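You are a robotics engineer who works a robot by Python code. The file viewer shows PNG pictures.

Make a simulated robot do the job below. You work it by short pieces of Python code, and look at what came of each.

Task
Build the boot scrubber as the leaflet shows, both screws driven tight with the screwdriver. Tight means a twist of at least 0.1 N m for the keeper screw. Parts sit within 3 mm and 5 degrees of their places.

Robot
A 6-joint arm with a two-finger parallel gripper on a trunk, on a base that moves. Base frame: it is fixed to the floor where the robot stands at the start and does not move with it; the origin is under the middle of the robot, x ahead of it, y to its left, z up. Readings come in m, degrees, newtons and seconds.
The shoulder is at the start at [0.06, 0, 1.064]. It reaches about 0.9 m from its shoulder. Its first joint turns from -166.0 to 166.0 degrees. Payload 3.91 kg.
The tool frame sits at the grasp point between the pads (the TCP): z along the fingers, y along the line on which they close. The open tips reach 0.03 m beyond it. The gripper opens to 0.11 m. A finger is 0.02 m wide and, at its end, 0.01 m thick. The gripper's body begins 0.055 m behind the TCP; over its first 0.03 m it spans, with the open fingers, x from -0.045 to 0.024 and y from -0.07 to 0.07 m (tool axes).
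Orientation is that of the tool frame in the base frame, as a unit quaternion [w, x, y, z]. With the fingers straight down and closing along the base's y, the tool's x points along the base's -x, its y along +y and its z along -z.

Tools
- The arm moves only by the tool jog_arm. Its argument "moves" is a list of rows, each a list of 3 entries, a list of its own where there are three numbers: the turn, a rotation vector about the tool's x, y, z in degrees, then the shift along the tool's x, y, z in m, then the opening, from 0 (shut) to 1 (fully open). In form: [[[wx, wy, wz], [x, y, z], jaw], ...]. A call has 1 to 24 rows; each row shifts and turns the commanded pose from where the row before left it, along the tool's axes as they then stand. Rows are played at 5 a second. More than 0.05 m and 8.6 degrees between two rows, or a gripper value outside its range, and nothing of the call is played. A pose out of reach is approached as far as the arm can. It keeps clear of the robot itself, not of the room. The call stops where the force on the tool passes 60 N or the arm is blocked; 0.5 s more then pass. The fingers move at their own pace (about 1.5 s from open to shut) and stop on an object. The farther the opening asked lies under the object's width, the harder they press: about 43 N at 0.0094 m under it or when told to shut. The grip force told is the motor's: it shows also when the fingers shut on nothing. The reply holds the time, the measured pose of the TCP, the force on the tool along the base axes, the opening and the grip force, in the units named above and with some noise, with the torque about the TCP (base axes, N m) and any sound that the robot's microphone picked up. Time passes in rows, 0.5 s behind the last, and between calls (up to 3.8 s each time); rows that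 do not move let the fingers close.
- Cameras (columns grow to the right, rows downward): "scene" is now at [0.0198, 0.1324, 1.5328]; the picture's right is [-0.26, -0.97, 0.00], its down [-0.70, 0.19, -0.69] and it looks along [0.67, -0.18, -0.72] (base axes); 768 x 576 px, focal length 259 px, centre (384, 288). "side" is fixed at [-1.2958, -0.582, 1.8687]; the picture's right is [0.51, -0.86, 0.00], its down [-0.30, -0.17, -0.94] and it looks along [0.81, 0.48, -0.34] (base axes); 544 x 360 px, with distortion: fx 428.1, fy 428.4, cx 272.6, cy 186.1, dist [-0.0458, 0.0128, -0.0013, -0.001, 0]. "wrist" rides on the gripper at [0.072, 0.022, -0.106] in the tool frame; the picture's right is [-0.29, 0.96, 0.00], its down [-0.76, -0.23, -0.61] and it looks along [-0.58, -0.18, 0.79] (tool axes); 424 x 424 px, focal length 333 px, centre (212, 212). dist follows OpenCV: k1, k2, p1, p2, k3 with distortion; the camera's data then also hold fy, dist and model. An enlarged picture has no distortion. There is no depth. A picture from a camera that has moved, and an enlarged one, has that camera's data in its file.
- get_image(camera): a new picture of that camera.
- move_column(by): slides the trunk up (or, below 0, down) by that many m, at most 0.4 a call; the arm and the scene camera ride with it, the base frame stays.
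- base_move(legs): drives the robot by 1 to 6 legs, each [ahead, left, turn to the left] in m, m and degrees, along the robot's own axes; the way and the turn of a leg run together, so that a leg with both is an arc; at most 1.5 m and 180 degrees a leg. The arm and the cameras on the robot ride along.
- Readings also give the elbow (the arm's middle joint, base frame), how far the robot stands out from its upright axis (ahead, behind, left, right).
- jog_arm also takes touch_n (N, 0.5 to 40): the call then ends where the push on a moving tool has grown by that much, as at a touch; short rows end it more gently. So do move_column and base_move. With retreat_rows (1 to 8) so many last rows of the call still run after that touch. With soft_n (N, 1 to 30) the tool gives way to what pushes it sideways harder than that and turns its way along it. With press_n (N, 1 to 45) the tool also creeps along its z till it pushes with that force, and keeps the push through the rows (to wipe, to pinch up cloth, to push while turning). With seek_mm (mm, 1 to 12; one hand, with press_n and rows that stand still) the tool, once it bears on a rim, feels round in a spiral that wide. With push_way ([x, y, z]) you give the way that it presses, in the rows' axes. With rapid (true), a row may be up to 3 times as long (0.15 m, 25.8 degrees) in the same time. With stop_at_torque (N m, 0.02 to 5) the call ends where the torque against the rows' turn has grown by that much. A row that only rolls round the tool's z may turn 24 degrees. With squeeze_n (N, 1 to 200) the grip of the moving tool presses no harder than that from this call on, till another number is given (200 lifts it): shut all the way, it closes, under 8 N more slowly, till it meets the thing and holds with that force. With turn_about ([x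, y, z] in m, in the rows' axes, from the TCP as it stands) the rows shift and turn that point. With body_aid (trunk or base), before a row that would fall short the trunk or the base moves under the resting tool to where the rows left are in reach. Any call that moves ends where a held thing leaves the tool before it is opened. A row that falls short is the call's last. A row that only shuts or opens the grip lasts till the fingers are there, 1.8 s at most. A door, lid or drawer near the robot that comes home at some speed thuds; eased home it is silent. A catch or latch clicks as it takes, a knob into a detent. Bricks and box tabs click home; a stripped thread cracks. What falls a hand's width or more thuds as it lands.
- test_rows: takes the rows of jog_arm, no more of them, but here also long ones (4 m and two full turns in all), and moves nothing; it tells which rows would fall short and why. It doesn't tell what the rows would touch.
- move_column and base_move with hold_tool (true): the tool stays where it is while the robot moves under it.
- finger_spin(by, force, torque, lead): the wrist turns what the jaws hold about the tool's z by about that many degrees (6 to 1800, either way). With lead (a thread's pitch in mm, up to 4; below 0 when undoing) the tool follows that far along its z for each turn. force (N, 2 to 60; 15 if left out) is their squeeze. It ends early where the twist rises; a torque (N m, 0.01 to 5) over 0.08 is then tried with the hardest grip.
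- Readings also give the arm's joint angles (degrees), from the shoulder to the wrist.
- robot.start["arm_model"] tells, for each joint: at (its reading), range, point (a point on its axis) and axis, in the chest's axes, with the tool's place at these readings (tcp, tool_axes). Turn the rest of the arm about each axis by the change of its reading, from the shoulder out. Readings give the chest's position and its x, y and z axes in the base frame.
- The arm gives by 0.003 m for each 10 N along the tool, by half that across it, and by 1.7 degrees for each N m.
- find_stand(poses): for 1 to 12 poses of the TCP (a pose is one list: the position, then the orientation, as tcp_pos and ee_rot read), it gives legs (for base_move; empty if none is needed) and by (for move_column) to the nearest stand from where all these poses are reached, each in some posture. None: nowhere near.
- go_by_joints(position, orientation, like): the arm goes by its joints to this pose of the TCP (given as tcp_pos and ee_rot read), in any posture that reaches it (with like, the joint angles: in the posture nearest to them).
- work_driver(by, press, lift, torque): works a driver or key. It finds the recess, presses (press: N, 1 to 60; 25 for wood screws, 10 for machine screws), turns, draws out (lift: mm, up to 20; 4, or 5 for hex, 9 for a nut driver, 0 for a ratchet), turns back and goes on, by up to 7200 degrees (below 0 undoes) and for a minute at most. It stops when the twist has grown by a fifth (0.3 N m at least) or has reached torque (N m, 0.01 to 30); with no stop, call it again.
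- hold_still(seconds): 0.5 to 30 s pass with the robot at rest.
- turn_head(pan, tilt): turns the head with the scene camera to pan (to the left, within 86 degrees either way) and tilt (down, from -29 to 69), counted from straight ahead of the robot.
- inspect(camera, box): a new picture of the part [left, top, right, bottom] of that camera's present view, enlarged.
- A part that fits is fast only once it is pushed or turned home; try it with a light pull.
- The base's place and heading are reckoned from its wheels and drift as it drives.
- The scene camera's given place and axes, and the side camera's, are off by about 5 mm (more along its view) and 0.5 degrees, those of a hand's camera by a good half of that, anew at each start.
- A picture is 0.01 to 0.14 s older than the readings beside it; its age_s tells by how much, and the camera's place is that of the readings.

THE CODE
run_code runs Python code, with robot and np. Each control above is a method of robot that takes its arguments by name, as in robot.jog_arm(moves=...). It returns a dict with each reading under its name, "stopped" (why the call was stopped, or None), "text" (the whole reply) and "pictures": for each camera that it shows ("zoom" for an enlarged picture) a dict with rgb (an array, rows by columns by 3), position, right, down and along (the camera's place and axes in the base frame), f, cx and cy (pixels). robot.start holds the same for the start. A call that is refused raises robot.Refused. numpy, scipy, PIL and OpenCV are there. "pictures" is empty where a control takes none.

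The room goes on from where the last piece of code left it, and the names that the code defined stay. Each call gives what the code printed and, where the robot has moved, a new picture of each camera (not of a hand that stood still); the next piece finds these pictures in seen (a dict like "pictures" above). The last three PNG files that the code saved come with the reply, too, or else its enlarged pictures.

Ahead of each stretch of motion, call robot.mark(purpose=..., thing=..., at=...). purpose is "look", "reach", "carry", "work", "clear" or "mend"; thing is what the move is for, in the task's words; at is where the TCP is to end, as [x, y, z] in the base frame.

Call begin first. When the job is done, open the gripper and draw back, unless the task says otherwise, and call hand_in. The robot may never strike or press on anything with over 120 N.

Request:
begin()

```text
The code runs in /workdir/runs/start0.
time_s: 0.0
tcp_pos: [0.2112, 0.2572, 1.2234]
ee_rot: [0.0, 0.0, 1.0, 0.0]
contact_force: [0.0, -0.4, -0.1]
wrist_torque: [0.0, 0.01, -0.02]
opening: 0.1098
gripper_force: 0.1
joint angles: [-59.4, -1.5, 0.0, 86.2, 0.0, 95.2, 59.4]
elbow: [0.0389, -0.0319, 1.4304]
trunk travel left (down, up): [-0.504, 0.086]
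robot x, y, heading: [-0.0011, -0.0016, -0.1]
stands out: [0.296, 0.296, 0.328, 0.296]
chest position: [-0.0009, 0.0015, 1.0636]
chest axes: [[1.0, 0.0, 0.0001], [0.0, 1.0, -0.0008], [-0.0001, 0.0008, 1.0]]
head pan, tilt: [-15.1, 46.1]
at 0 s; pictures: scene, wrist, side
```

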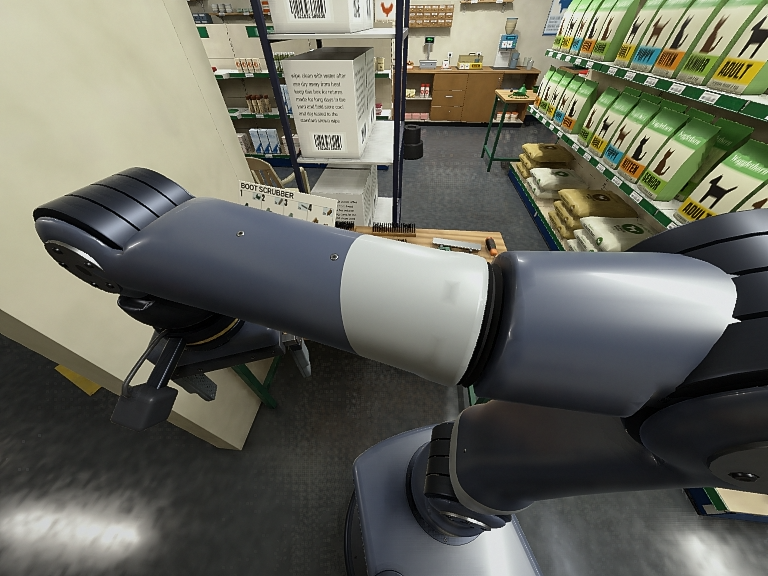

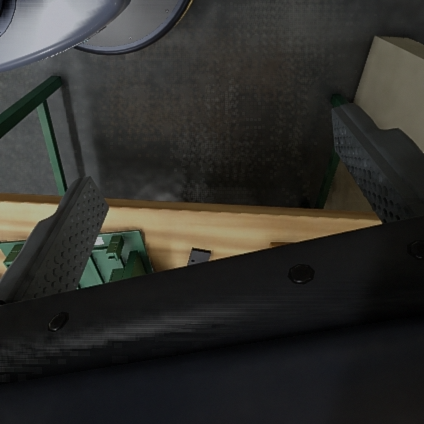

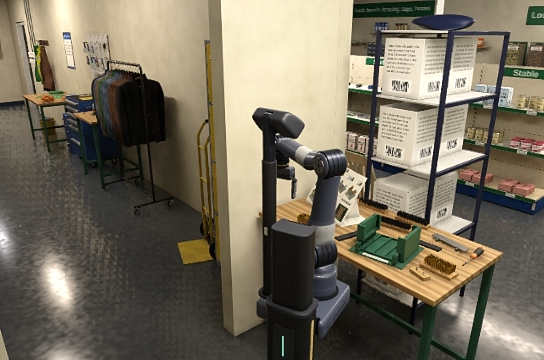

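```python
print({k:v for k,v in robot.start.items() if k!='pictures'})
for c,p in robot.start['pictures'].items(): print(c,{k:v for k,v in p.items() if k!='rgb'})
r=robot.inspect(camera='side',box=[290,160,510,310])
print(r['text'])
r=robot.inspect(camera='scene',box=[225,165,355,245])
```

```text
{'stopped': None, 'text': 'time_s: 0.0\ntcp_pos: [0.2112, 0.2572, 1.2234]\nee_rot: [0.0, 0.0, 1.0, 0.0]\ncontact_force: [0.0, -0.4, -0.1]\nwrist_torque: [0.0, 0.01, -0.02]\nopening: 0.1098\ngripper_force: 0.1\njoint angles: [-59.4, -1.5, 0.0, 86.2, 0.0, 95.2, 59.4]\nelbow: [0.0389, -0.0319, 1.4304]\ntrunk travel left (down, up): [-0.504, 0.086]\nrobot x, y, heading: [-0.0011, -0.0016, -0.1]\nstands out: [0.296, 0.296, 0.328, 0.296]\nchest position: [-0.0009, 0.0015, 1.0636]\nchest axes: [[1.0, 0.0, 0.0001], [0.0, 1.0, -0.0008], [-0.0001, 0.0008, 1.0]]\nhead pan, tilt: [-15.1, 46.1]', 'time_s': 0.0, 'tcp_pos': [0.2112, 0.2572, 1.2234], 'ee_rot': [0.0, 0.0, 1.0, 0.0], 'contact_force': [0.0, -0.4, -0.1], 'wrist_torque': [0.0, 0.01, -0.02], 'opening': 0.1098, 'gripper_force': 0.1, 'joint angles': [-59.4, -1.5, 0.0, 86.2, 0.0, 95.2, 59.4], 'elbow': [0.0389, -0.0319, 1.4304], 'trunk travel left (down, up)': [-0.504, 0.086], 'robot x, y, heading': [-0.0011, -0.0016, -0.1], 'stands out': [0.296, 0.296, 0.328, 0.296], 'chest position': [-0.0009, 0.0015, 1.0636], 'chest axes': [[1.0, 0.0, 0.0001], [0.0, 1.0, -0.0008], [-0.0001, 0.0008, 1.0]], 'head pan, tilt': [-15.1, 46.1], 'arm_model': {'at': [-59.41, -1.47, 0.0, 86.24, -0.01, 95.22, 59.42], 'range': [[-164.0, 164.0], [-84.0, 118.0], [0.0, 0.0], [2.0, 152.0], [-164.0, 164.0], [-115.0, 115.0], [-172.0, 172.0]], 'point': [[0.0601, -0.0007, -0.1655], [0.0601, -0.0008, 0.0002], [0.0587, -0.0033, 0.1093], [0.0401, -0.0349, 0.3632], [0.096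, 0.0596, 0.3432], [0.2118, 0.2555, 0.3642], [0.2118, 0.2555, 0.2942]], 'axis': [[-0.0001, 0.0008, -1.0], [-0.8608, 0.5089, 0.0005], [0.0, 0.0, 0.0], [-0.8608, 0.5089, 0.0005], [0.5068, 0.8572, 0.0917], [-0.8608, 0.5089, 0.0004], [0.0, 0.0008, -1.0]], 'slides': [False, False, False, False, False, False, False], 'tcp': [0.2118, 0.2556, 0.1592], 'tool_axes': [[-1.0, 0.0001, 0.0], [0.0001, 1.0, 0.0008], [0.0, 0.0008, -1.0]]}}
scene {'position': array([0.0198, 0.1324, 1.5328]), 'right': array([-2.605e-01, -9.655e-01,  7.000e-04]), 'down': array([-0.6957,  0.1872, -0.6935]), 'along': array([ 0.6695, -0.1812, -0.7204]), 'f': 258.6, 'cx': 384.0, 'cy': 288.0, 'age_s': 0.022}
wrist {'position': array([0.1377, 0.2798, 1.329 ]), 'right': array([ 2.921e-01,  9.564e-01, -4.000e-04]), 'down': array([ 0.7591, -0.2316,  0.6084]), 'along': array([ 0.5817, -0.178 , -0.7937]), 'f': 333.4, 'cx': 212.0, 'cy': 212.0, 'age_s': 0.045}
side {'position': array([-1.2958, -0.582 ,  1.8687]), 'right': array([ 0.5067, -0.8621,  0.    ]), 'down': array([-0.2961, -0.174 , -0.9392]), 'along': array([ 0.8097,  0.4759, -0.3435]), 'f': 428.1, 'cx': 272.6, 'cy': 186.1, 'fy': 428.4, 'dist': array([-0.0458,  0.0128, -0.0013, -0.001 ,  0.    ]), 'model': 'radial', 'age_s': 0.02}
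2.35 times; it has an f, cx and cy of its own
at 0 s; pictures: 002_zoom.png, 003_zoom.png
```

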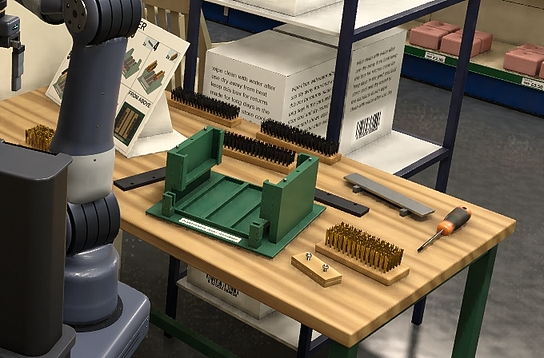

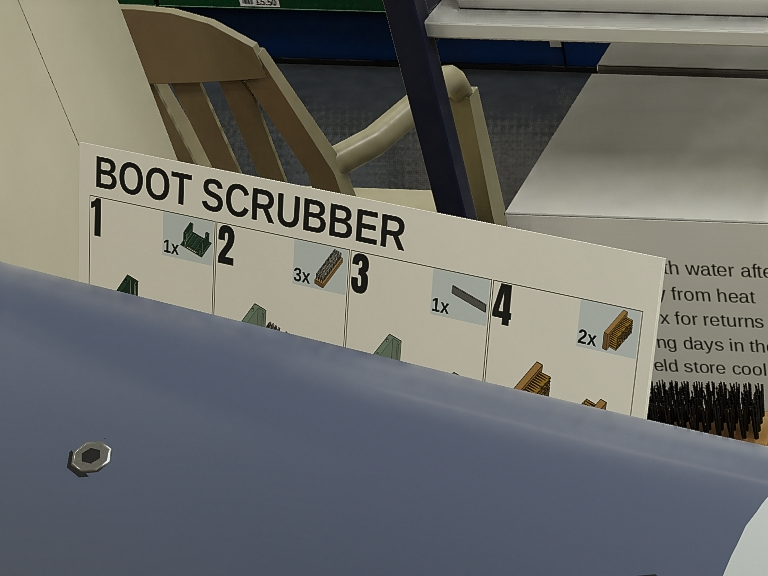

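```python
import numpy as np, cv2
from PIL import Image
from scipy.spatial.transform import Rotation as Rot, Slerp
np.set_printoptions(precision=4,suppress=True)
def ray(p,u,v):
    if p.get('dist') is not None:
        K=np.array([[p['f'],0,p['cx']],[0,p.get('fy',p['f']),p['cy']],[0,0,1]])
        x,y=cv2.undistortPoints(np.array([[[u,v]]],float),K,np.array(p['dist']))[0,0]
    else:
        x=(u-p['cx'])/p['f']; y=(v-p['cy'])/p['f']
    d=np.array(p['along'])+x*np.array(p['right'])+y*np.array(p['down'])
    return np.array(p['position']),d/np.linalg.norm(d)
def onz(p,u,v,z):
    o,d=ray(p,u,v); return o+d*(z-o[2])/d[2]
def tri(*obs):
    A=np.zeros((3,3));b=np.zeros(3);L=[]
    for p,u,v in obs:
        o,d=ray(p,u,v);M=np.eye(3)-np.outer(d,d);A+=M;b+=M@o;L.append((M,o))
    X=np.linalg.solve(A,b)
    return X,[round(float(np.linalg.norm(M@(X-o))),4) for M,o in L]
def proj(p,X):
    d=np.array(X)-p['position']; z=d@p['along']
    return np.array([p['cx']+p['f']*(d@p['right'])/z,p['cy']+p['f']*(d@p['down'])/z])
def zoom(cam,box):
    r=robot.inspect(camera=cam,box=list(box)); return r['pictures']['zoom']
S1=zoom('side',[345,195,435,255+15])
S2=zoom('side',[410,225,505,295])
S3=zoom('side',[290,165,385,240])
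for s in (S1,S2,S3): print({k:v for k,v in s.items() if k!='rgb'},s['rgb'].shape)
```

```text
{'position': array([-1.2958, -0.582 ,  1.8687]), 'right': array([ 0.5067, -0.8621,  0.    ]), 'down': array([-0.2961, -0.174 , -0.9392]), 'along': array([ 0.8097,  0.4759, -0.3435]), 'f': 2024.6, 'cx': -287.5, 'cy': -42.3, 'age_s': 0.02} (358, 544, 3)
{'position': array([-1.2958, -0.582 ,  1.8687]), 'right': array([ 0.5067, -0.8621,  0.    ]), 'down': array([-0.2961, -0.174 , -0.9392]), 'along': array([ 0.8097,  0.4759, -0.3435]), 'f': 2137.3, 'cx': -663.8, 'cy': -195.5, 'age_s': 0.02} (358, 544, 3)
{'position': array([-1.2958, -0.582 ,  1.8687]), 'right': array([ 0.5067, -0.8621,  0.    ]), 'down': array([-0.2961, -0.174 , -0.9392]), 'along': array([ 0.8097,  0.4759, -0.3435]), 'f': 2038.2, 'cx': -38.5, 'cy': 100.3, 'age_s': 0.02} (358, 544, 3)
at 0 s; pictures: 004_zoom.png, 005_zoom.png, 006_zoom.png
```

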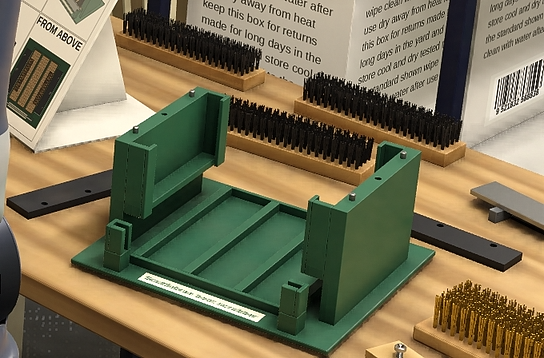

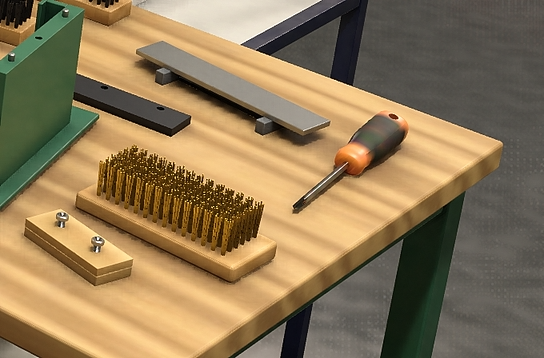

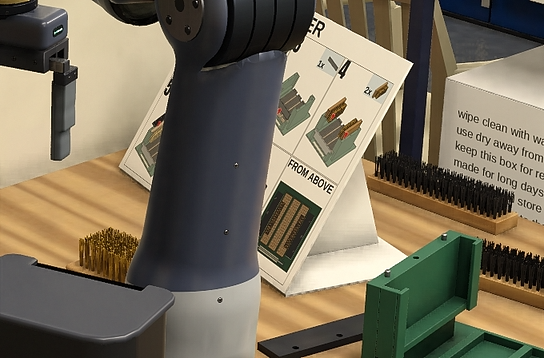

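```python
Z1=zoom('scene',[225,165,355,245])
print(tri((Z1,666,258),(S3,414,63)))
Z2=zoom('scene',[400,205,520,275])
```

```text
(array([0.8161, 0.0724, 1.1269]), [0.0012, 0.0012])
at 0 s; pictures: 007_zoom.png, 008_zoom.png
```

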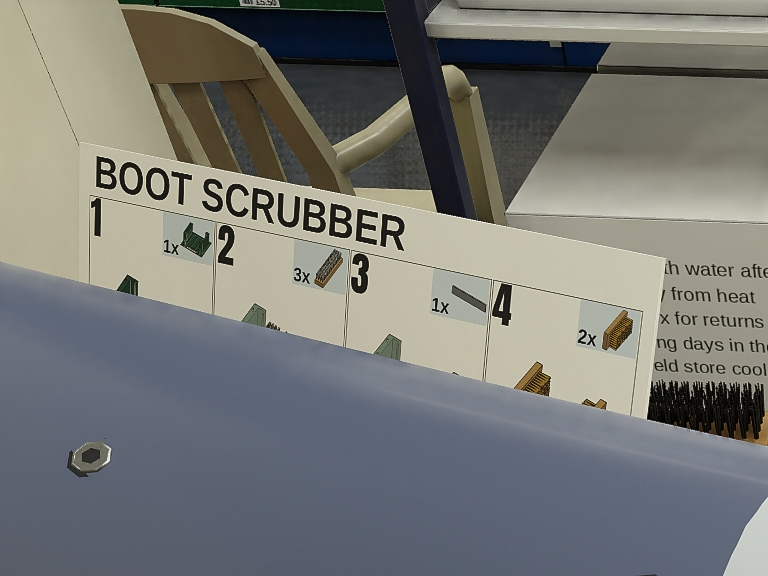

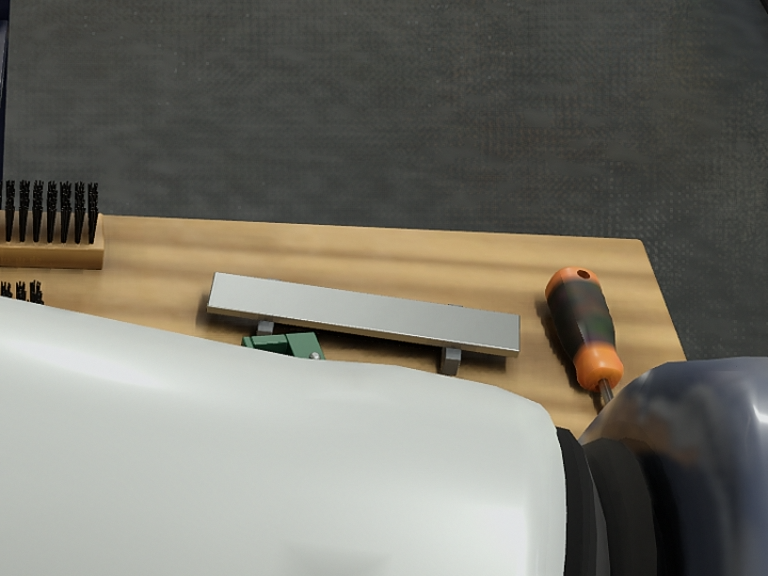

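```python
print('corner',tri((Z2,640,239),(S2,503,142)))
print('blade',tri((Z2,520,314),(S2,330,122)),tri((Z2,214,272),(S2,162,41)))
zt=tri((Z2,640,239),(S2,503,142))[0][2]
for n,(p,u,v) in dict(frameFL=(S1,72,262),frameFR=(S1,327,354),frameBR=(S1,435,252),b1a=(S1,237,90),b1b=(S1,265,80),b3a=(S1,445,167),b3b=(S1,300,115),b2=(S1,360,186),keepL=(S1,8,205),keepR=(S1,503,270),screwblk=(S2,97,284),sideR=(S2,233,281),sideL=(S3,70,272),drvtip=(S2,294,210)).items():
    print(n,onz(p,u,v,zt))
W=robot.start['pictures']['wrist']
print(onz(W,110,200,zt),onz(W,340,212,zt))
```

```text
corner (array([ 0.8363, -0.6289,  0.8643]), [0.0041, 0.0041])
blade (array([ 0.7567, -0.483 ,  0.8836]), [0.0048, 0.0048]) (array([ 0.8528, -0.3107,  0.884 ]), [0.0035, 0.0035])
frameFL [0.4764 0.0328 0.8643]
frameFR [ 0.4289 -0.2388  0.8643]
frameBR [ 0.6866 -0.2829  0.8643]
b1a [0.9904 0.0163 0.8643]
b1b [ 1.0382 -0.0045  0.8643]
b3a [ 0.8981 -0.2492  0.8643]
b3b [ 0.956  -0.0702  0.8643]
b2 [ 0.8013 -0.1785  0.8643]
keepL [0.5618 0.1387 0.8643]
keepR [ 0.6823 -0.3507  0.8643]
screwblk [ 0.3781 -0.3464  0.8643]
sideR [ 0.4414 -0.4451  0.8643]
sideL [0.6333 0.4051 0.8643]
drvtip [ 0.592  -0.4731  0.8643]
[0.4027 0.0164 0.8643] [0.5438 0.3905 0.8643]
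at 0 s; pictures: none, as the robot has not moved
```

```python
R0=np.array([[-1.,0,0],[0,1,0],[0,0,-1]])
def Rz(a): return Rot.from_euler('z',a,degrees=True).as_matrix()
def Ry(a): return Rot.from_euler('y',a,degrees=True).as_matrix()
def Rx(a): return Rot.from_euler('x',a,degrees=True).as_matrix()
def down(yaw): return Rz(yaw)@R0
def q2R(q): return Rot.from_quat([q[1],q[2],q[3],q[0]]).as_matrix()
def R2q(R):
    q=Rot.from_matrix(R).as_quat(); return [float(q[3]),float(q[0]),float(q[1]),float(q[2])]
ST={'r':robot.start,'jaw':1.0}
def upd(r,show=True):
    ST['r']=r
    if show: brief(r)
    return r
def cur(): return np.array(ST['r']['tcp_pos']),q2R(ST['r']['ee_rot'])
def brief(r):
    R=q2R(r['ee_rot']); e=Rot.from_matrix(R@R0.T).as_euler('xyz',degrees=True)
    print('t',r['time_s'],'tcp',r['tcp_pos'],'rpy',e.round(1),'F',r['contact_force'],'T',r['wrist_torque'],'open',r['opening'],'grip',r['gripper_force'],'stopped',r['stopped'])
    print('   J',r['joint angles'],'base',r['robot x, y, heading'],'chest z',r['chest position'][2])
    known=('time_s','tcp_pos','ee_rot','contact_force','wrist_torque','opening','gripper_force','joint angles','elbow','trunk travel','robot x','stands out','chest ','head pan')
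    for l in r['text'].split('\n'):
        if not l.startswith(known): print('   >',l)
def rows_from(poses,start=None):
    p,R=start if start is not None else cur()
    rows=[]
    for (p2,R2,j) in poses:
        w=Rot.from_matrix(R.T@R2).as_rotvec(degrees=True); s=R.T@(np.array(p2)-p)
        rows.append([[float(x) for x in w],[float(x) for x in s],float(np.clip(j,0,1))]); p,R=np.array(p2),R2
    return rows
def plan(wps,step=0.04,ang=7.5,blend=0.04,start=None,jaw0=None,ease=True):
    """wps: list of (pos,R or None,jaw or None); rounded corners, eased ends"""
    p,R=start if start is not None else cur()
    j=ST['jaw'] if jaw0 is None else jaw0
    P=[p];RR=[R];J=[j]
    for w in wps:
        P.append(np.array(w[0],float)); RR.append(w[1] if len(w)>1 and w[1] is not None else RR[-1]); J.append(w[2] if len(w)>2 and w[2] is not None else J[-1])
    n=len(P)-1
    sl=Slerp(np.arange(n+1),Rot.from_matrix(np.array(RR)))
    ts=np.linspace(0,n,200*n+1)
    lin=lambda t: np.array([np.interp(t,np.arange(n+1),np.array(P)[:,k]) for k in range(3)])
    X=np.array([lin(t) for t in ts])
    for i in range(1,n):
        la=np.linalg.norm(P[i]-P[i-1]); lb=np.linalg.norm(P[i+1]-P[i])
        if la<1e-4 or lb<1e-4: continue
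        b=min(blend,0.45*la,0.45*lb)
        if b<=0: continue
        ta=i-b/la; tb=i+b/lb; A=lin(ta);B=lin(tb)
        for k,t in enumerate(ts):
            if ta<t<tb:
                s=0.5*(t-ta)/(i-ta) if t<=i else 0.5+0.5*(t-i)/(tb-i)
                X[k]=(1-s)**2*A+2*s*(1-s)*P[i]+s*s*B
    Q=sl(ts)
    dl=np.linalg.norm(np.diff(X,axis=0),axis=1)/step
    da=(Q[:-1].inv()*Q[1:]).magnitude()*180/np.pi/ang
    c=np.concatenate([[0],np.cumsum(np.maximum(dl,da)+1e-9)])
    tot=c[-1]
    if ease and tot>1.5:
        m=max(1,int(np.ceil(tot-1.3)))
        w=np.array([0.5]+[1.0]*m+[0.55,0.25])
    else: w=np.ones(max(1,int(np.ceil(tot-1e-3))))
    cs=np.cumsum(w)/w.sum()*tot
    tt=np.clip(np.interp(cs,c,ts),0,n); tt[-1]=n
    return [(np.array([np.interp(t,ts,X[:,k]) for k in range(3)]),sl(t).as_matrix(),float(np.interp(t,np.arange(n+1),J))) for t in tt]
def go(wps,step=0.04,ang=7.5,blend=0.04,test=False,show=True,ease=True,**kw):
    poses=plan(wps,step,ang,blend,ease=ease); rows=rows_from(poses)
    if test:
        if len(rows)>24: print('rows',len(rows)); 
        k=int(np.ceil(len(poses)/24)); ps=poses[k-1::k]
        if ps[-1] is not poses[-1]: ps=ps[:23]+[poses[-1]]
        r=robot.test_rows(moves=rows_from(ps)); print(len(rows),r['text']); return r
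    for i in range(0,len(rows),24):
        r=robot.jog_arm(moves=rows[i:i+24],**kw); ST['jaw']=rows[min(i+23,len(rows)-1)][2]
        upd(r,show)
        if r['stopped']: break
    return r
def mark(purpose,thing,at): robot.mark(purpose=purpose,thing=thing,at=[float(x) for x in at])
wp=[([0.38,0.02,1.21],down(-8)),([0.42,-0.26,1.18],down(-15))]
t=go(wp,blend=0.15,test=True)
```

```text
16 every row is in reach
at 0 s; pictures: scene, wrist, side
```

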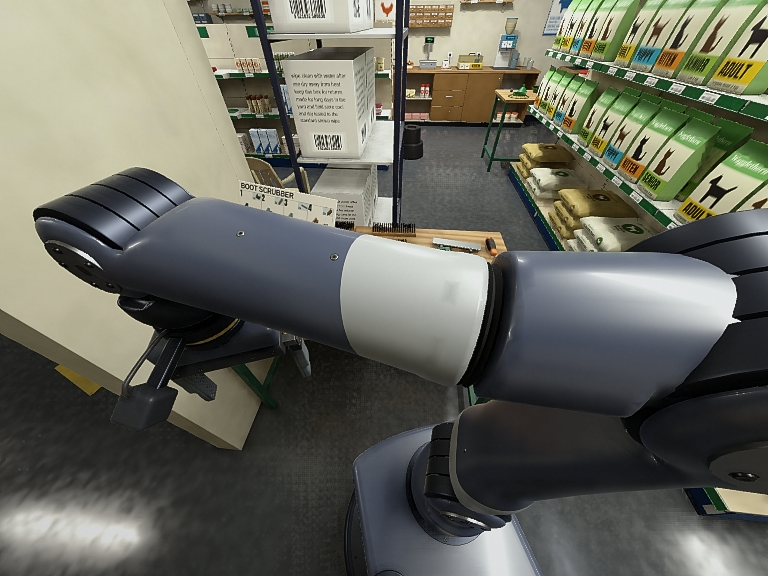

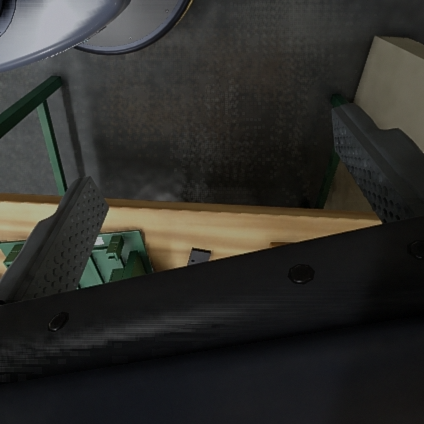

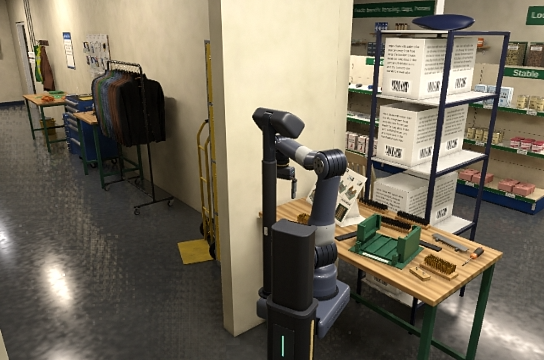

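```python
wp=[([0.40,0.02,1.21],down(-8)),([0.47,-0.23,1.17],down(-12))]
mark('look','leaflet and parts',wp[-1][0])
r=go(wp,blend=0.15,step=0.045)
```

```text
t 3.5 tcp [0.4694, -0.232, 1.1698] rpy [ -0.1  -0.  -11.8] F [-0.6, 0.2, 0.1] T [0.02, -0.01, 0.0] open 0.1098 grip 0.1 stopped None
   J [29.6, 26.1, 0.0, 63.7, 0.0, 90.0, -17.8] base [-0.0011, -0.0016, -0.1] chest z 1.0639
   > joints allow a turn about the tool's z of: [190.0, -150.0]
at 4 s; pictures: scene, wrist, side
```

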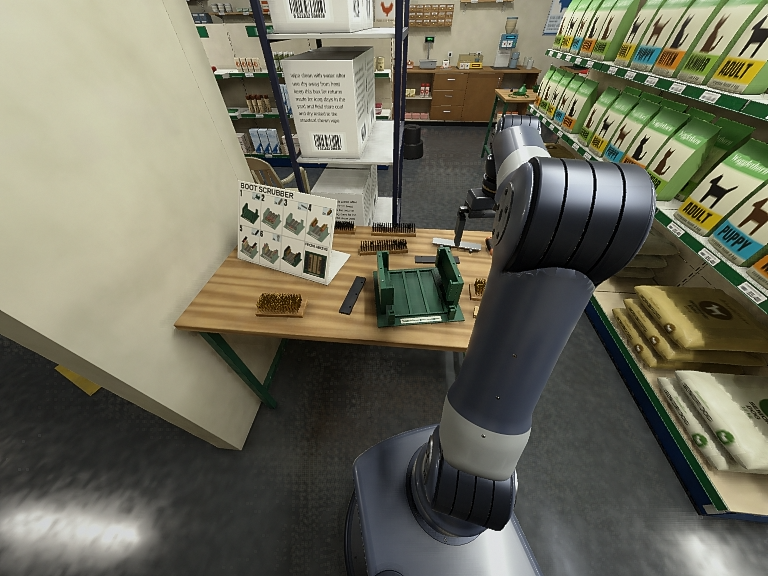

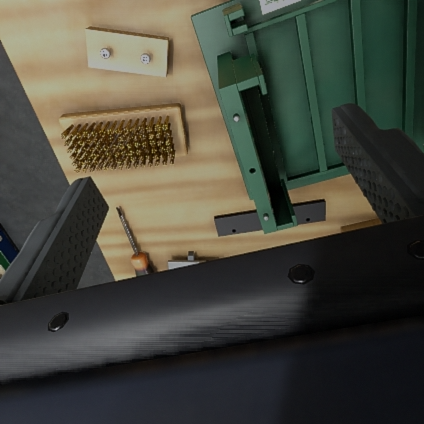

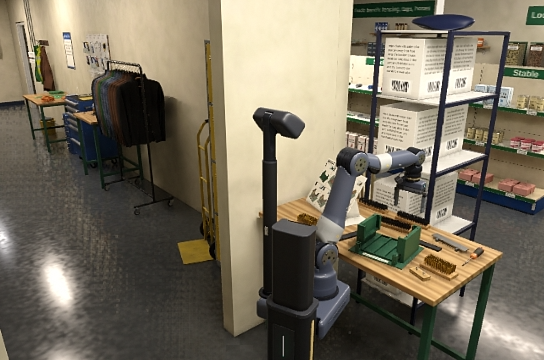

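```python
L0=zoom('scene',[222,178,350,286])
L1=zoom('scene',[232,185,296,233])
L2=zoom('scene',[276,195,340,243])
print(L0['f'],L1['f'])
```

```text
1379.0 3102.8
at 4 s; pictures: 013_zoom.png, 014_zoom.png, 015_zoom.png
```

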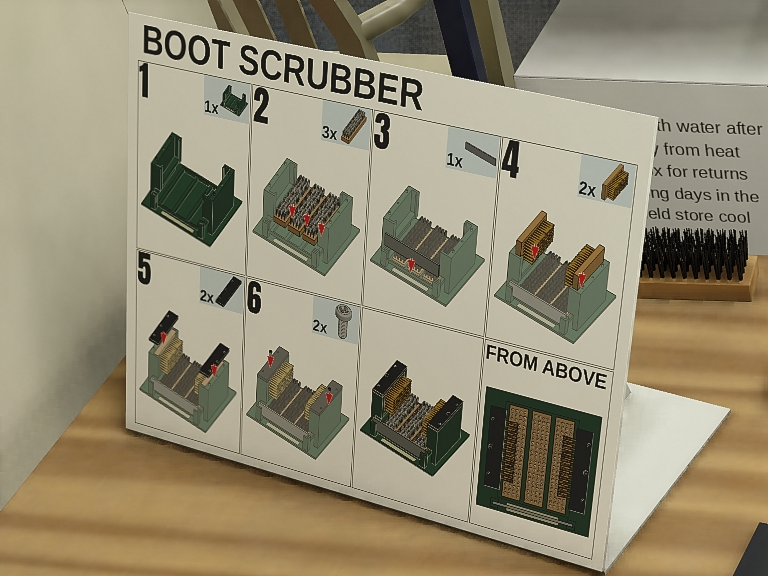

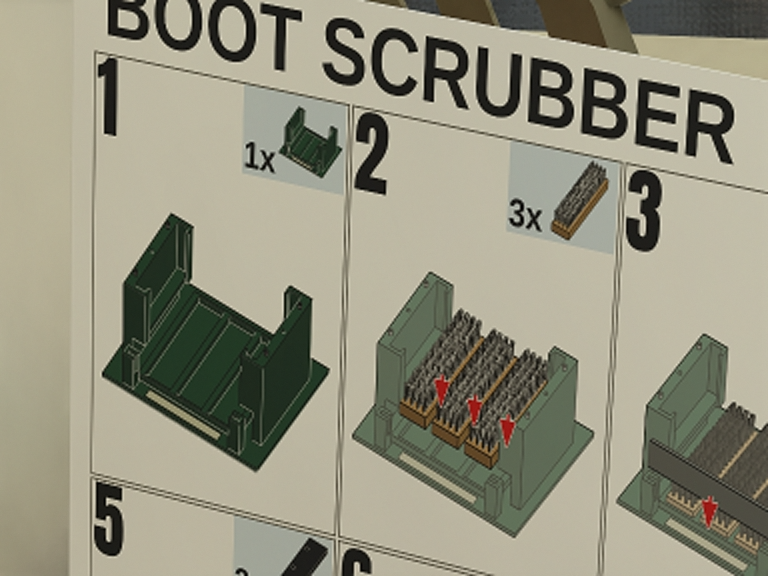

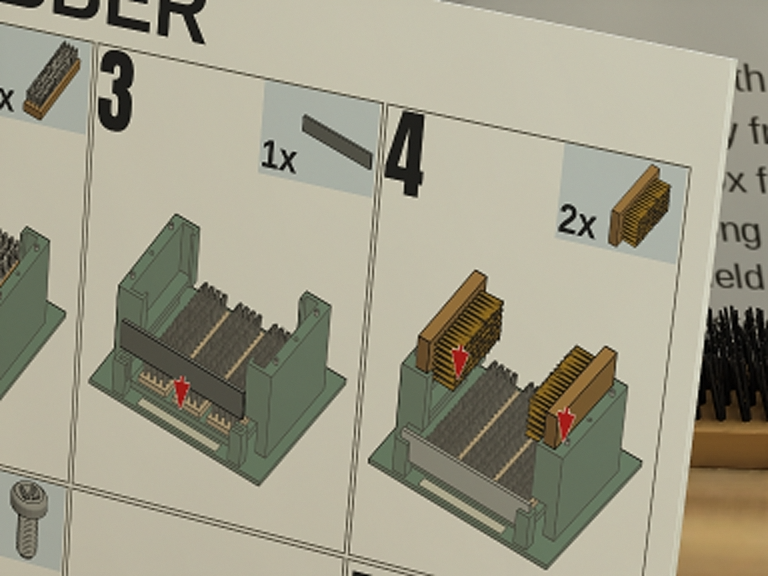

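```python
L3=zoom('scene',[230,222,294,270])
L4=zoom('scene',[272,234,336,282])
F0=zoom('scene',[355,238,483,334])
```

```text
at 4 s; pictures: 016_zoom.png, 017_zoom.png, 018_zoom.png
```

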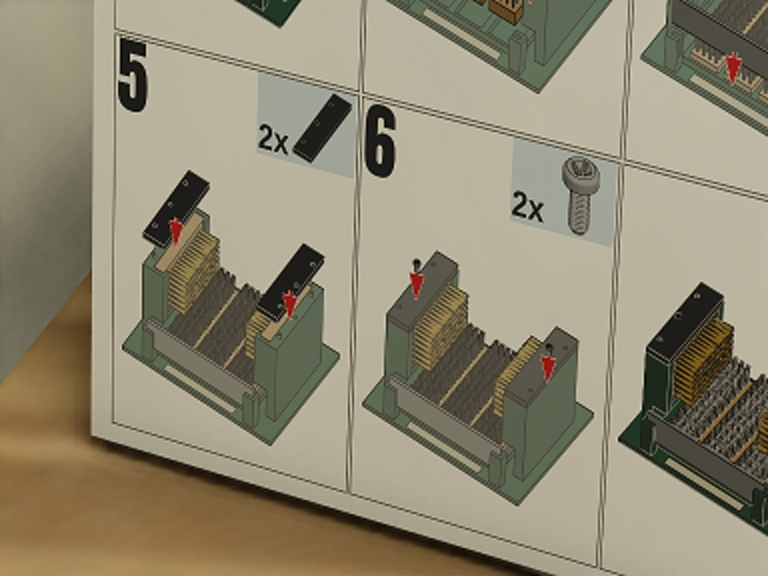

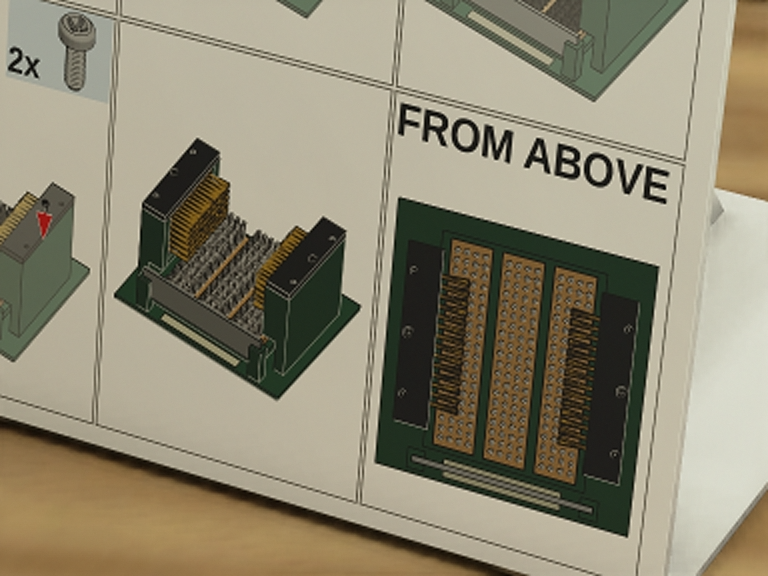

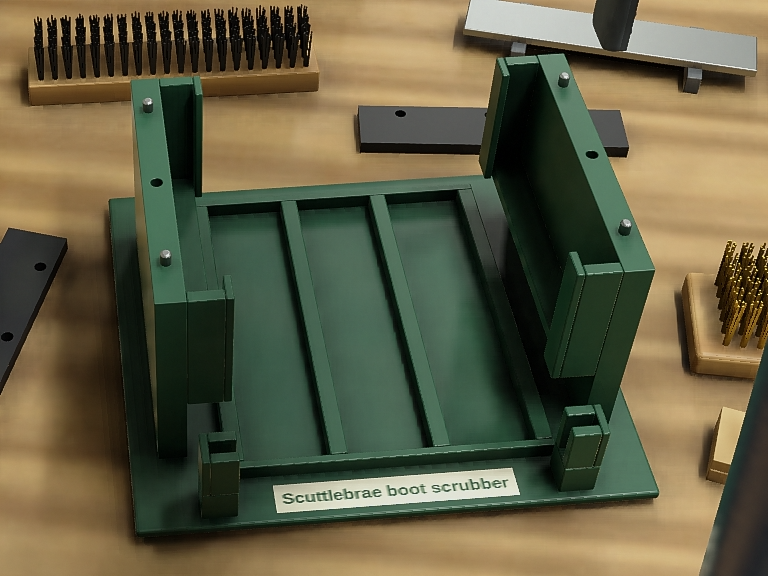

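```python
W0=seen['wrist']; C0=seen['scene']
for c in seen: print(c,{k:v for k,v in seen[c].items() if k!='rgb'})
Wa=zoom('wrist',[180,0,320,140])
Wb=zoom('wrist',[200,120,340,260])
Wc=zoom('wrist',[50,20,200,170])
print(Wa['rgb'].shape,Wa['f'])
```

```text
scene {'position': array([0.0209, 0.1312, 1.5329]), 'right': array([-0.2605, -0.9655,  0.0001]), 'down': array([-0.6962,  0.1877, -0.6929]), 'along': array([ 0.669 , -0.1806, -0.721 ]), 'f': 258.6, 'cx': 384.0, 'cy': 288.0, 'age_s': 0.046}
wrist {'position': array([ 0.4015, -0.1959,  1.2757]), 'right': array([ 0.4803,  0.8771, -0.0001]), 'down': array([ 0.696 , -0.381 ,  0.6087]), 'along': array([ 0.5339, -0.2923, -0.7934]), 'f': 333.4, 'cx': 212.0, 'cy': 212.0, 'age_s': 0.035}
side {'position': array([-1.2958, -0.582 ,  1.8687]), 'right': array([ 0.5067, -0.8621,  0.    ]), 'down': array([-0.2961, -0.174 , -0.9392]), 'along': array([ 0.8097,  0.4759, -0.3435]), 'f': 428.1, 'cx': 272.6, 'cy': 186.1, 'fy': 428.4, 'dist': array([-0.0458,  0.0128, -0.0013, -0.001 ,  0.    ]), 'model': 'radial', 'age_s': 0.044}
(424, 424, 3) 1009.9
at 4 s; pictures: 019_zoom.png, 020_zoom.png, 021_zoom.png
```

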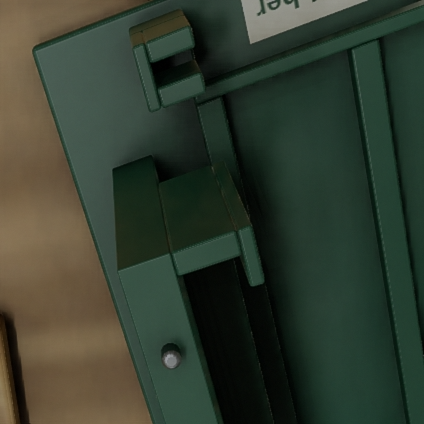

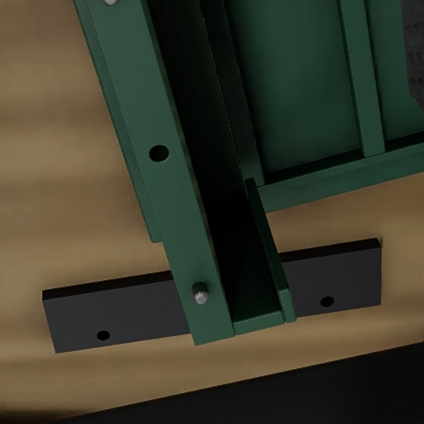

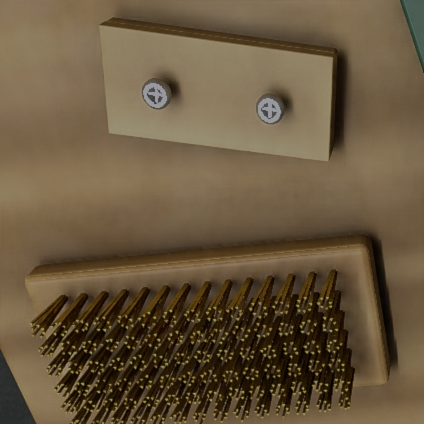

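```python
B0=zoom('scene',[320,200,448,296])
K0=zoom('scene',[245,255,373,351])
Sd=zoom('side',[350,190,450,256])
```

```text
at 4 s; pictures: 022_zoom.png, 023_zoom.png, 024_zoom.png
```

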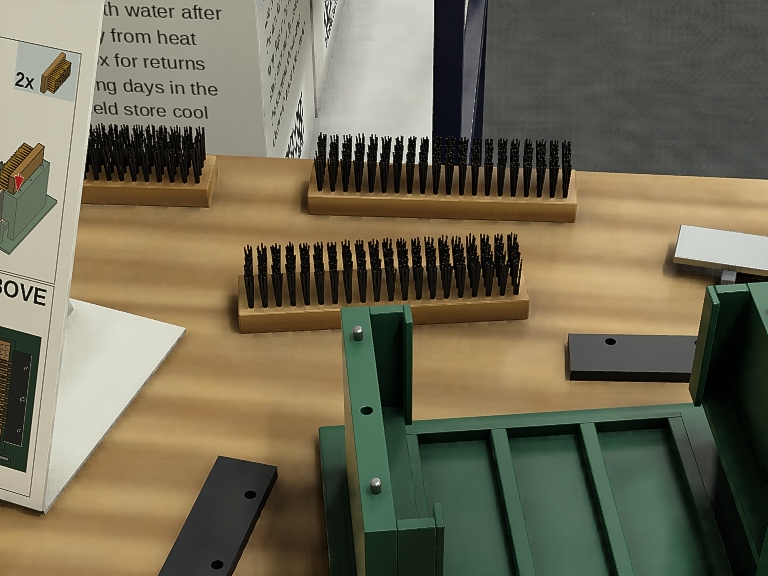

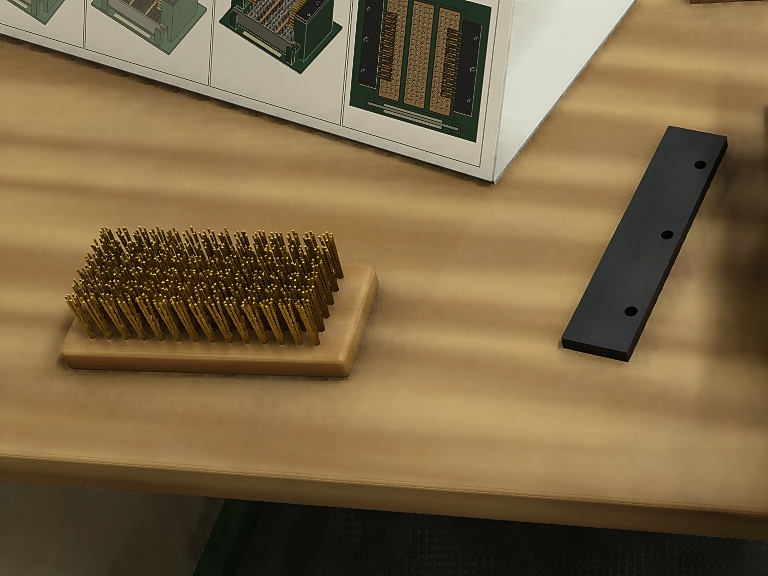

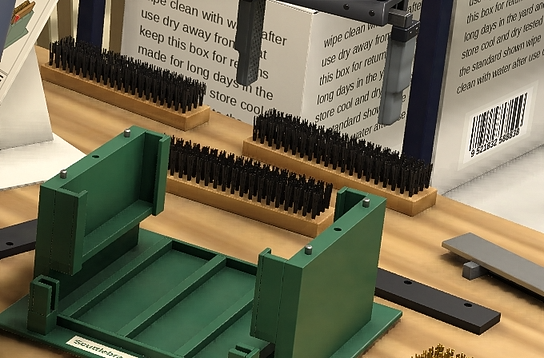

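```python
for n,o in dict(pinRn=((F0,625,224),(Wa,171,357)),pinRf=((F0,564,76),(Wb,201,297)),holeR=((F0,592,154),(Wb,159,153)),baseFR=((F0,659,492),(Wa,33,48)),
  wRno=((F0,654,269),(Wa,118,270)),wRni=((F0,624,271),(Wa,170,254)),wRfo=((F0,563,54),(Wb,196,345)),wRfi=((F0,537,56),(Wb,234,336)),
  keepL=((F0,358,106),(Wb,382,305)),keepR=((F0,623,109),(Wb,56,353)),khole=((F0,401,113),(Wb,327,301))).items():
    print(n,tri(*o))
def crop(p,box,s=4,name='c.png',pts=None,lines=None,gamma=1.0,grid=10):
    x0,y0,x1,y1=box
    im=p['rgb'].astype(np.float32)/255
    im=(np.clip(im,0,1)**gamma*255).astype(np.uint8)
    M=np.array([[s,0,-x0*s+ (s-1)/2*0],[0,s,-y0*s]],float)
    out=cv2.warpAffine(im,M,(int((x1-x0)*s),int((y1-y0)*s)),flags=cv2.INTER_CUBIC)
    if grid:
        for x in range(int(np.ceil(x0/grid)*grid),int(x1),grid):
            cv2.line(out,(int((x-x0)*s),0),(int((x-x0)*s),6),(255,255,0),1)
            if x%(2*grid)==0: cv2.putText(out,str(x),(int((x-x0)*s)-10,18),0,0.35,(255,255,0),1)
        for y in range(int(np.ceil(y0/grid)*grid),int(y1),grid):
            cv2.line(out,(0,int((y-y0)*s)),(6,int((y-y0)*s)),(255,255,0),1)
            if y%(2*grid)==0: cv2.putText(out,str(y),(8,int((y-y0)*s)+4),0,0.35,(255,255,0),1)
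    f=lambda q:(int(round((q[0]-x0)*s*16)),int(round((q[1]-y0)*s*16)))
    for a,b in (lines or []): cv2.line(out,f(a),f(b),(255,60,60),1,cv2.LINE_AA,4)
    for q in (pts or []): cv2.circle(out,f(q),3*16,(255,0,255),1,cv2.LINE_AA,4)
    if name: Image.fromarray(out).save(name)
    return out
crop(F0,(100,40,390,300),3.5,'a.png',gamma=0.6)
crop(F0,(440,40,680,300),3.5,'b.png',gamma=0.6)
crop(F0,(110,350,680,550),2.2,'c.png',gamma=0.6);
```

```text
pinRn (array([ 0.5056, -0.2307,  1.0034]), [0.0013, 0.0013])
pinRf (array([ 0.6151, -0.2492,  1.0086]), [0.0002, 0.0002])
holeR (array([ 0.5603, -0.24  ,  1.0014]), [0.0009, 0.0009])
baseFR (array([ 0.4323, -0.2414,  0.8741]), [0.0031, 0.0031])
wRno (array([ 0.4789, -0.2338,  0.9969]), [0.0019, 0.0019])
wRni (array([ 0.4821, -0.2195,  0.9963]), [0.0018, 0.0018])
wRfo (array([ 0.638 , -0.2601,  1.0044]), [0.0003, 0.0003])
wRfi (array([ 0.6428, -0.2471,  1.0019]), [0.0004, 0.0004])
keepL (array([ 0.7669, -0.1968,  0.8798]), [0.0004, 0.0004])
keepR (array([ 0.6969, -0.348 ,  0.9019]), [0.0015, 0.0015])
khole (array([ 0.7485, -0.22  ,  0.8831]), [0.0007, 0.0007])
at 4 s; pictures: a.png, b.png, c.png
```

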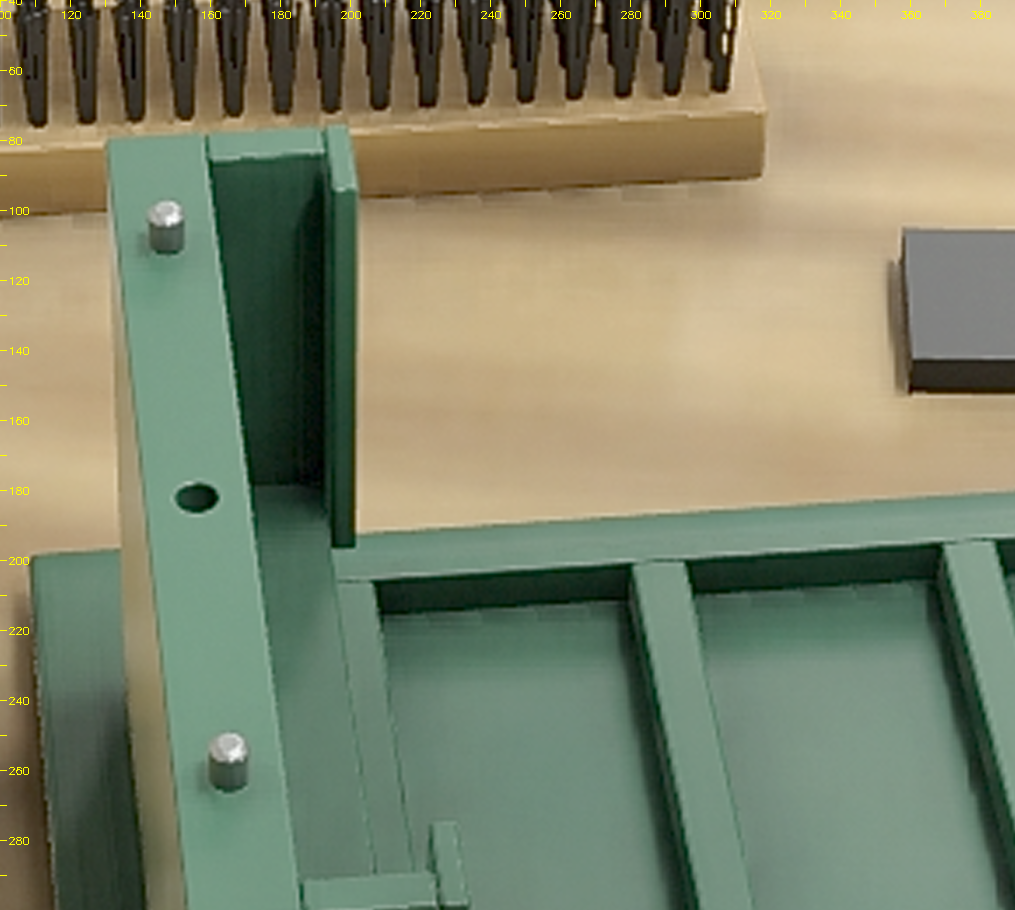

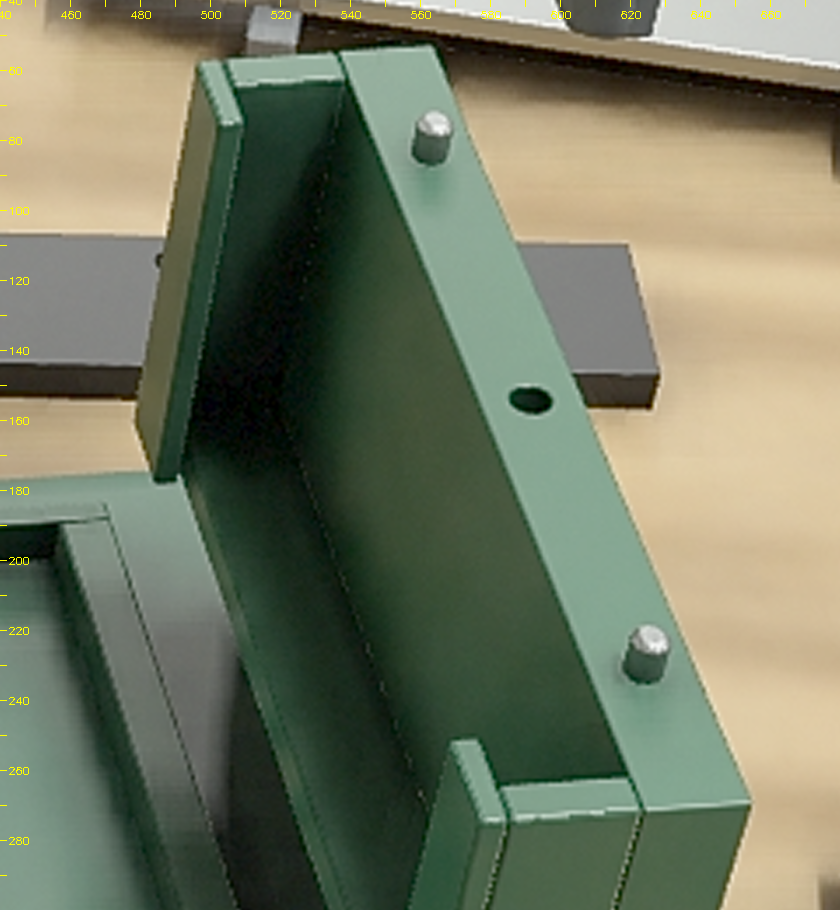

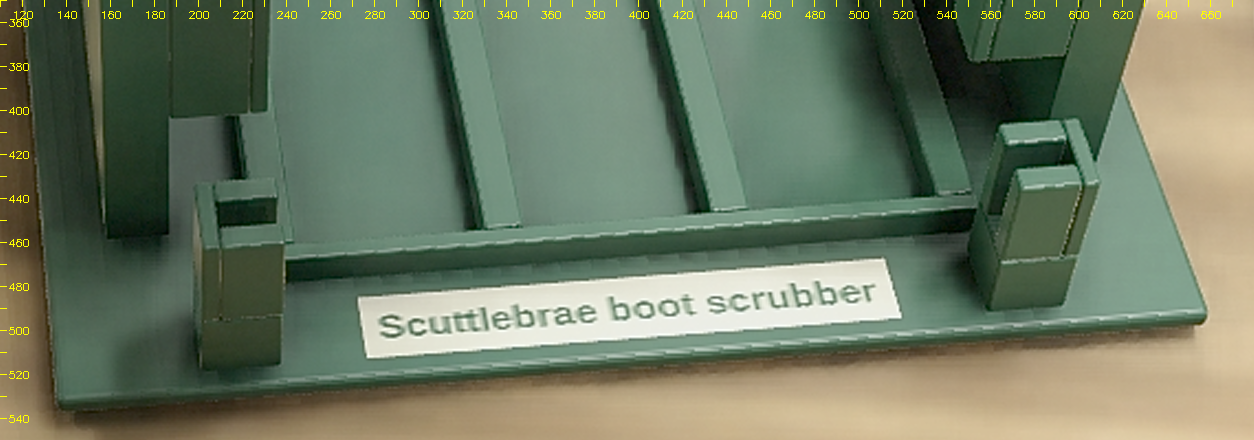

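```python
G1=zoom('side',[370,145,460,215])
G2=zoom('scene',[440,170,540,260])
crop(Wa,(0,0,424,424),2.4,'a.png',gamma=0.6,grid=20)
crop(Wb,(0,0,424,424),2.4,'b.png',gamma=0.6,grid=20)
Image.fromarray(np.hstack([cv2.resize(G1['rgb'],None,fx=1.6,fy=1.6,interpolation=cv2.INTER_CUBIC)[:570],G2['rgb'][:570]])).save('c.png')
```

```text
at 4 s; pictures: a.png, b.png, c.png
```

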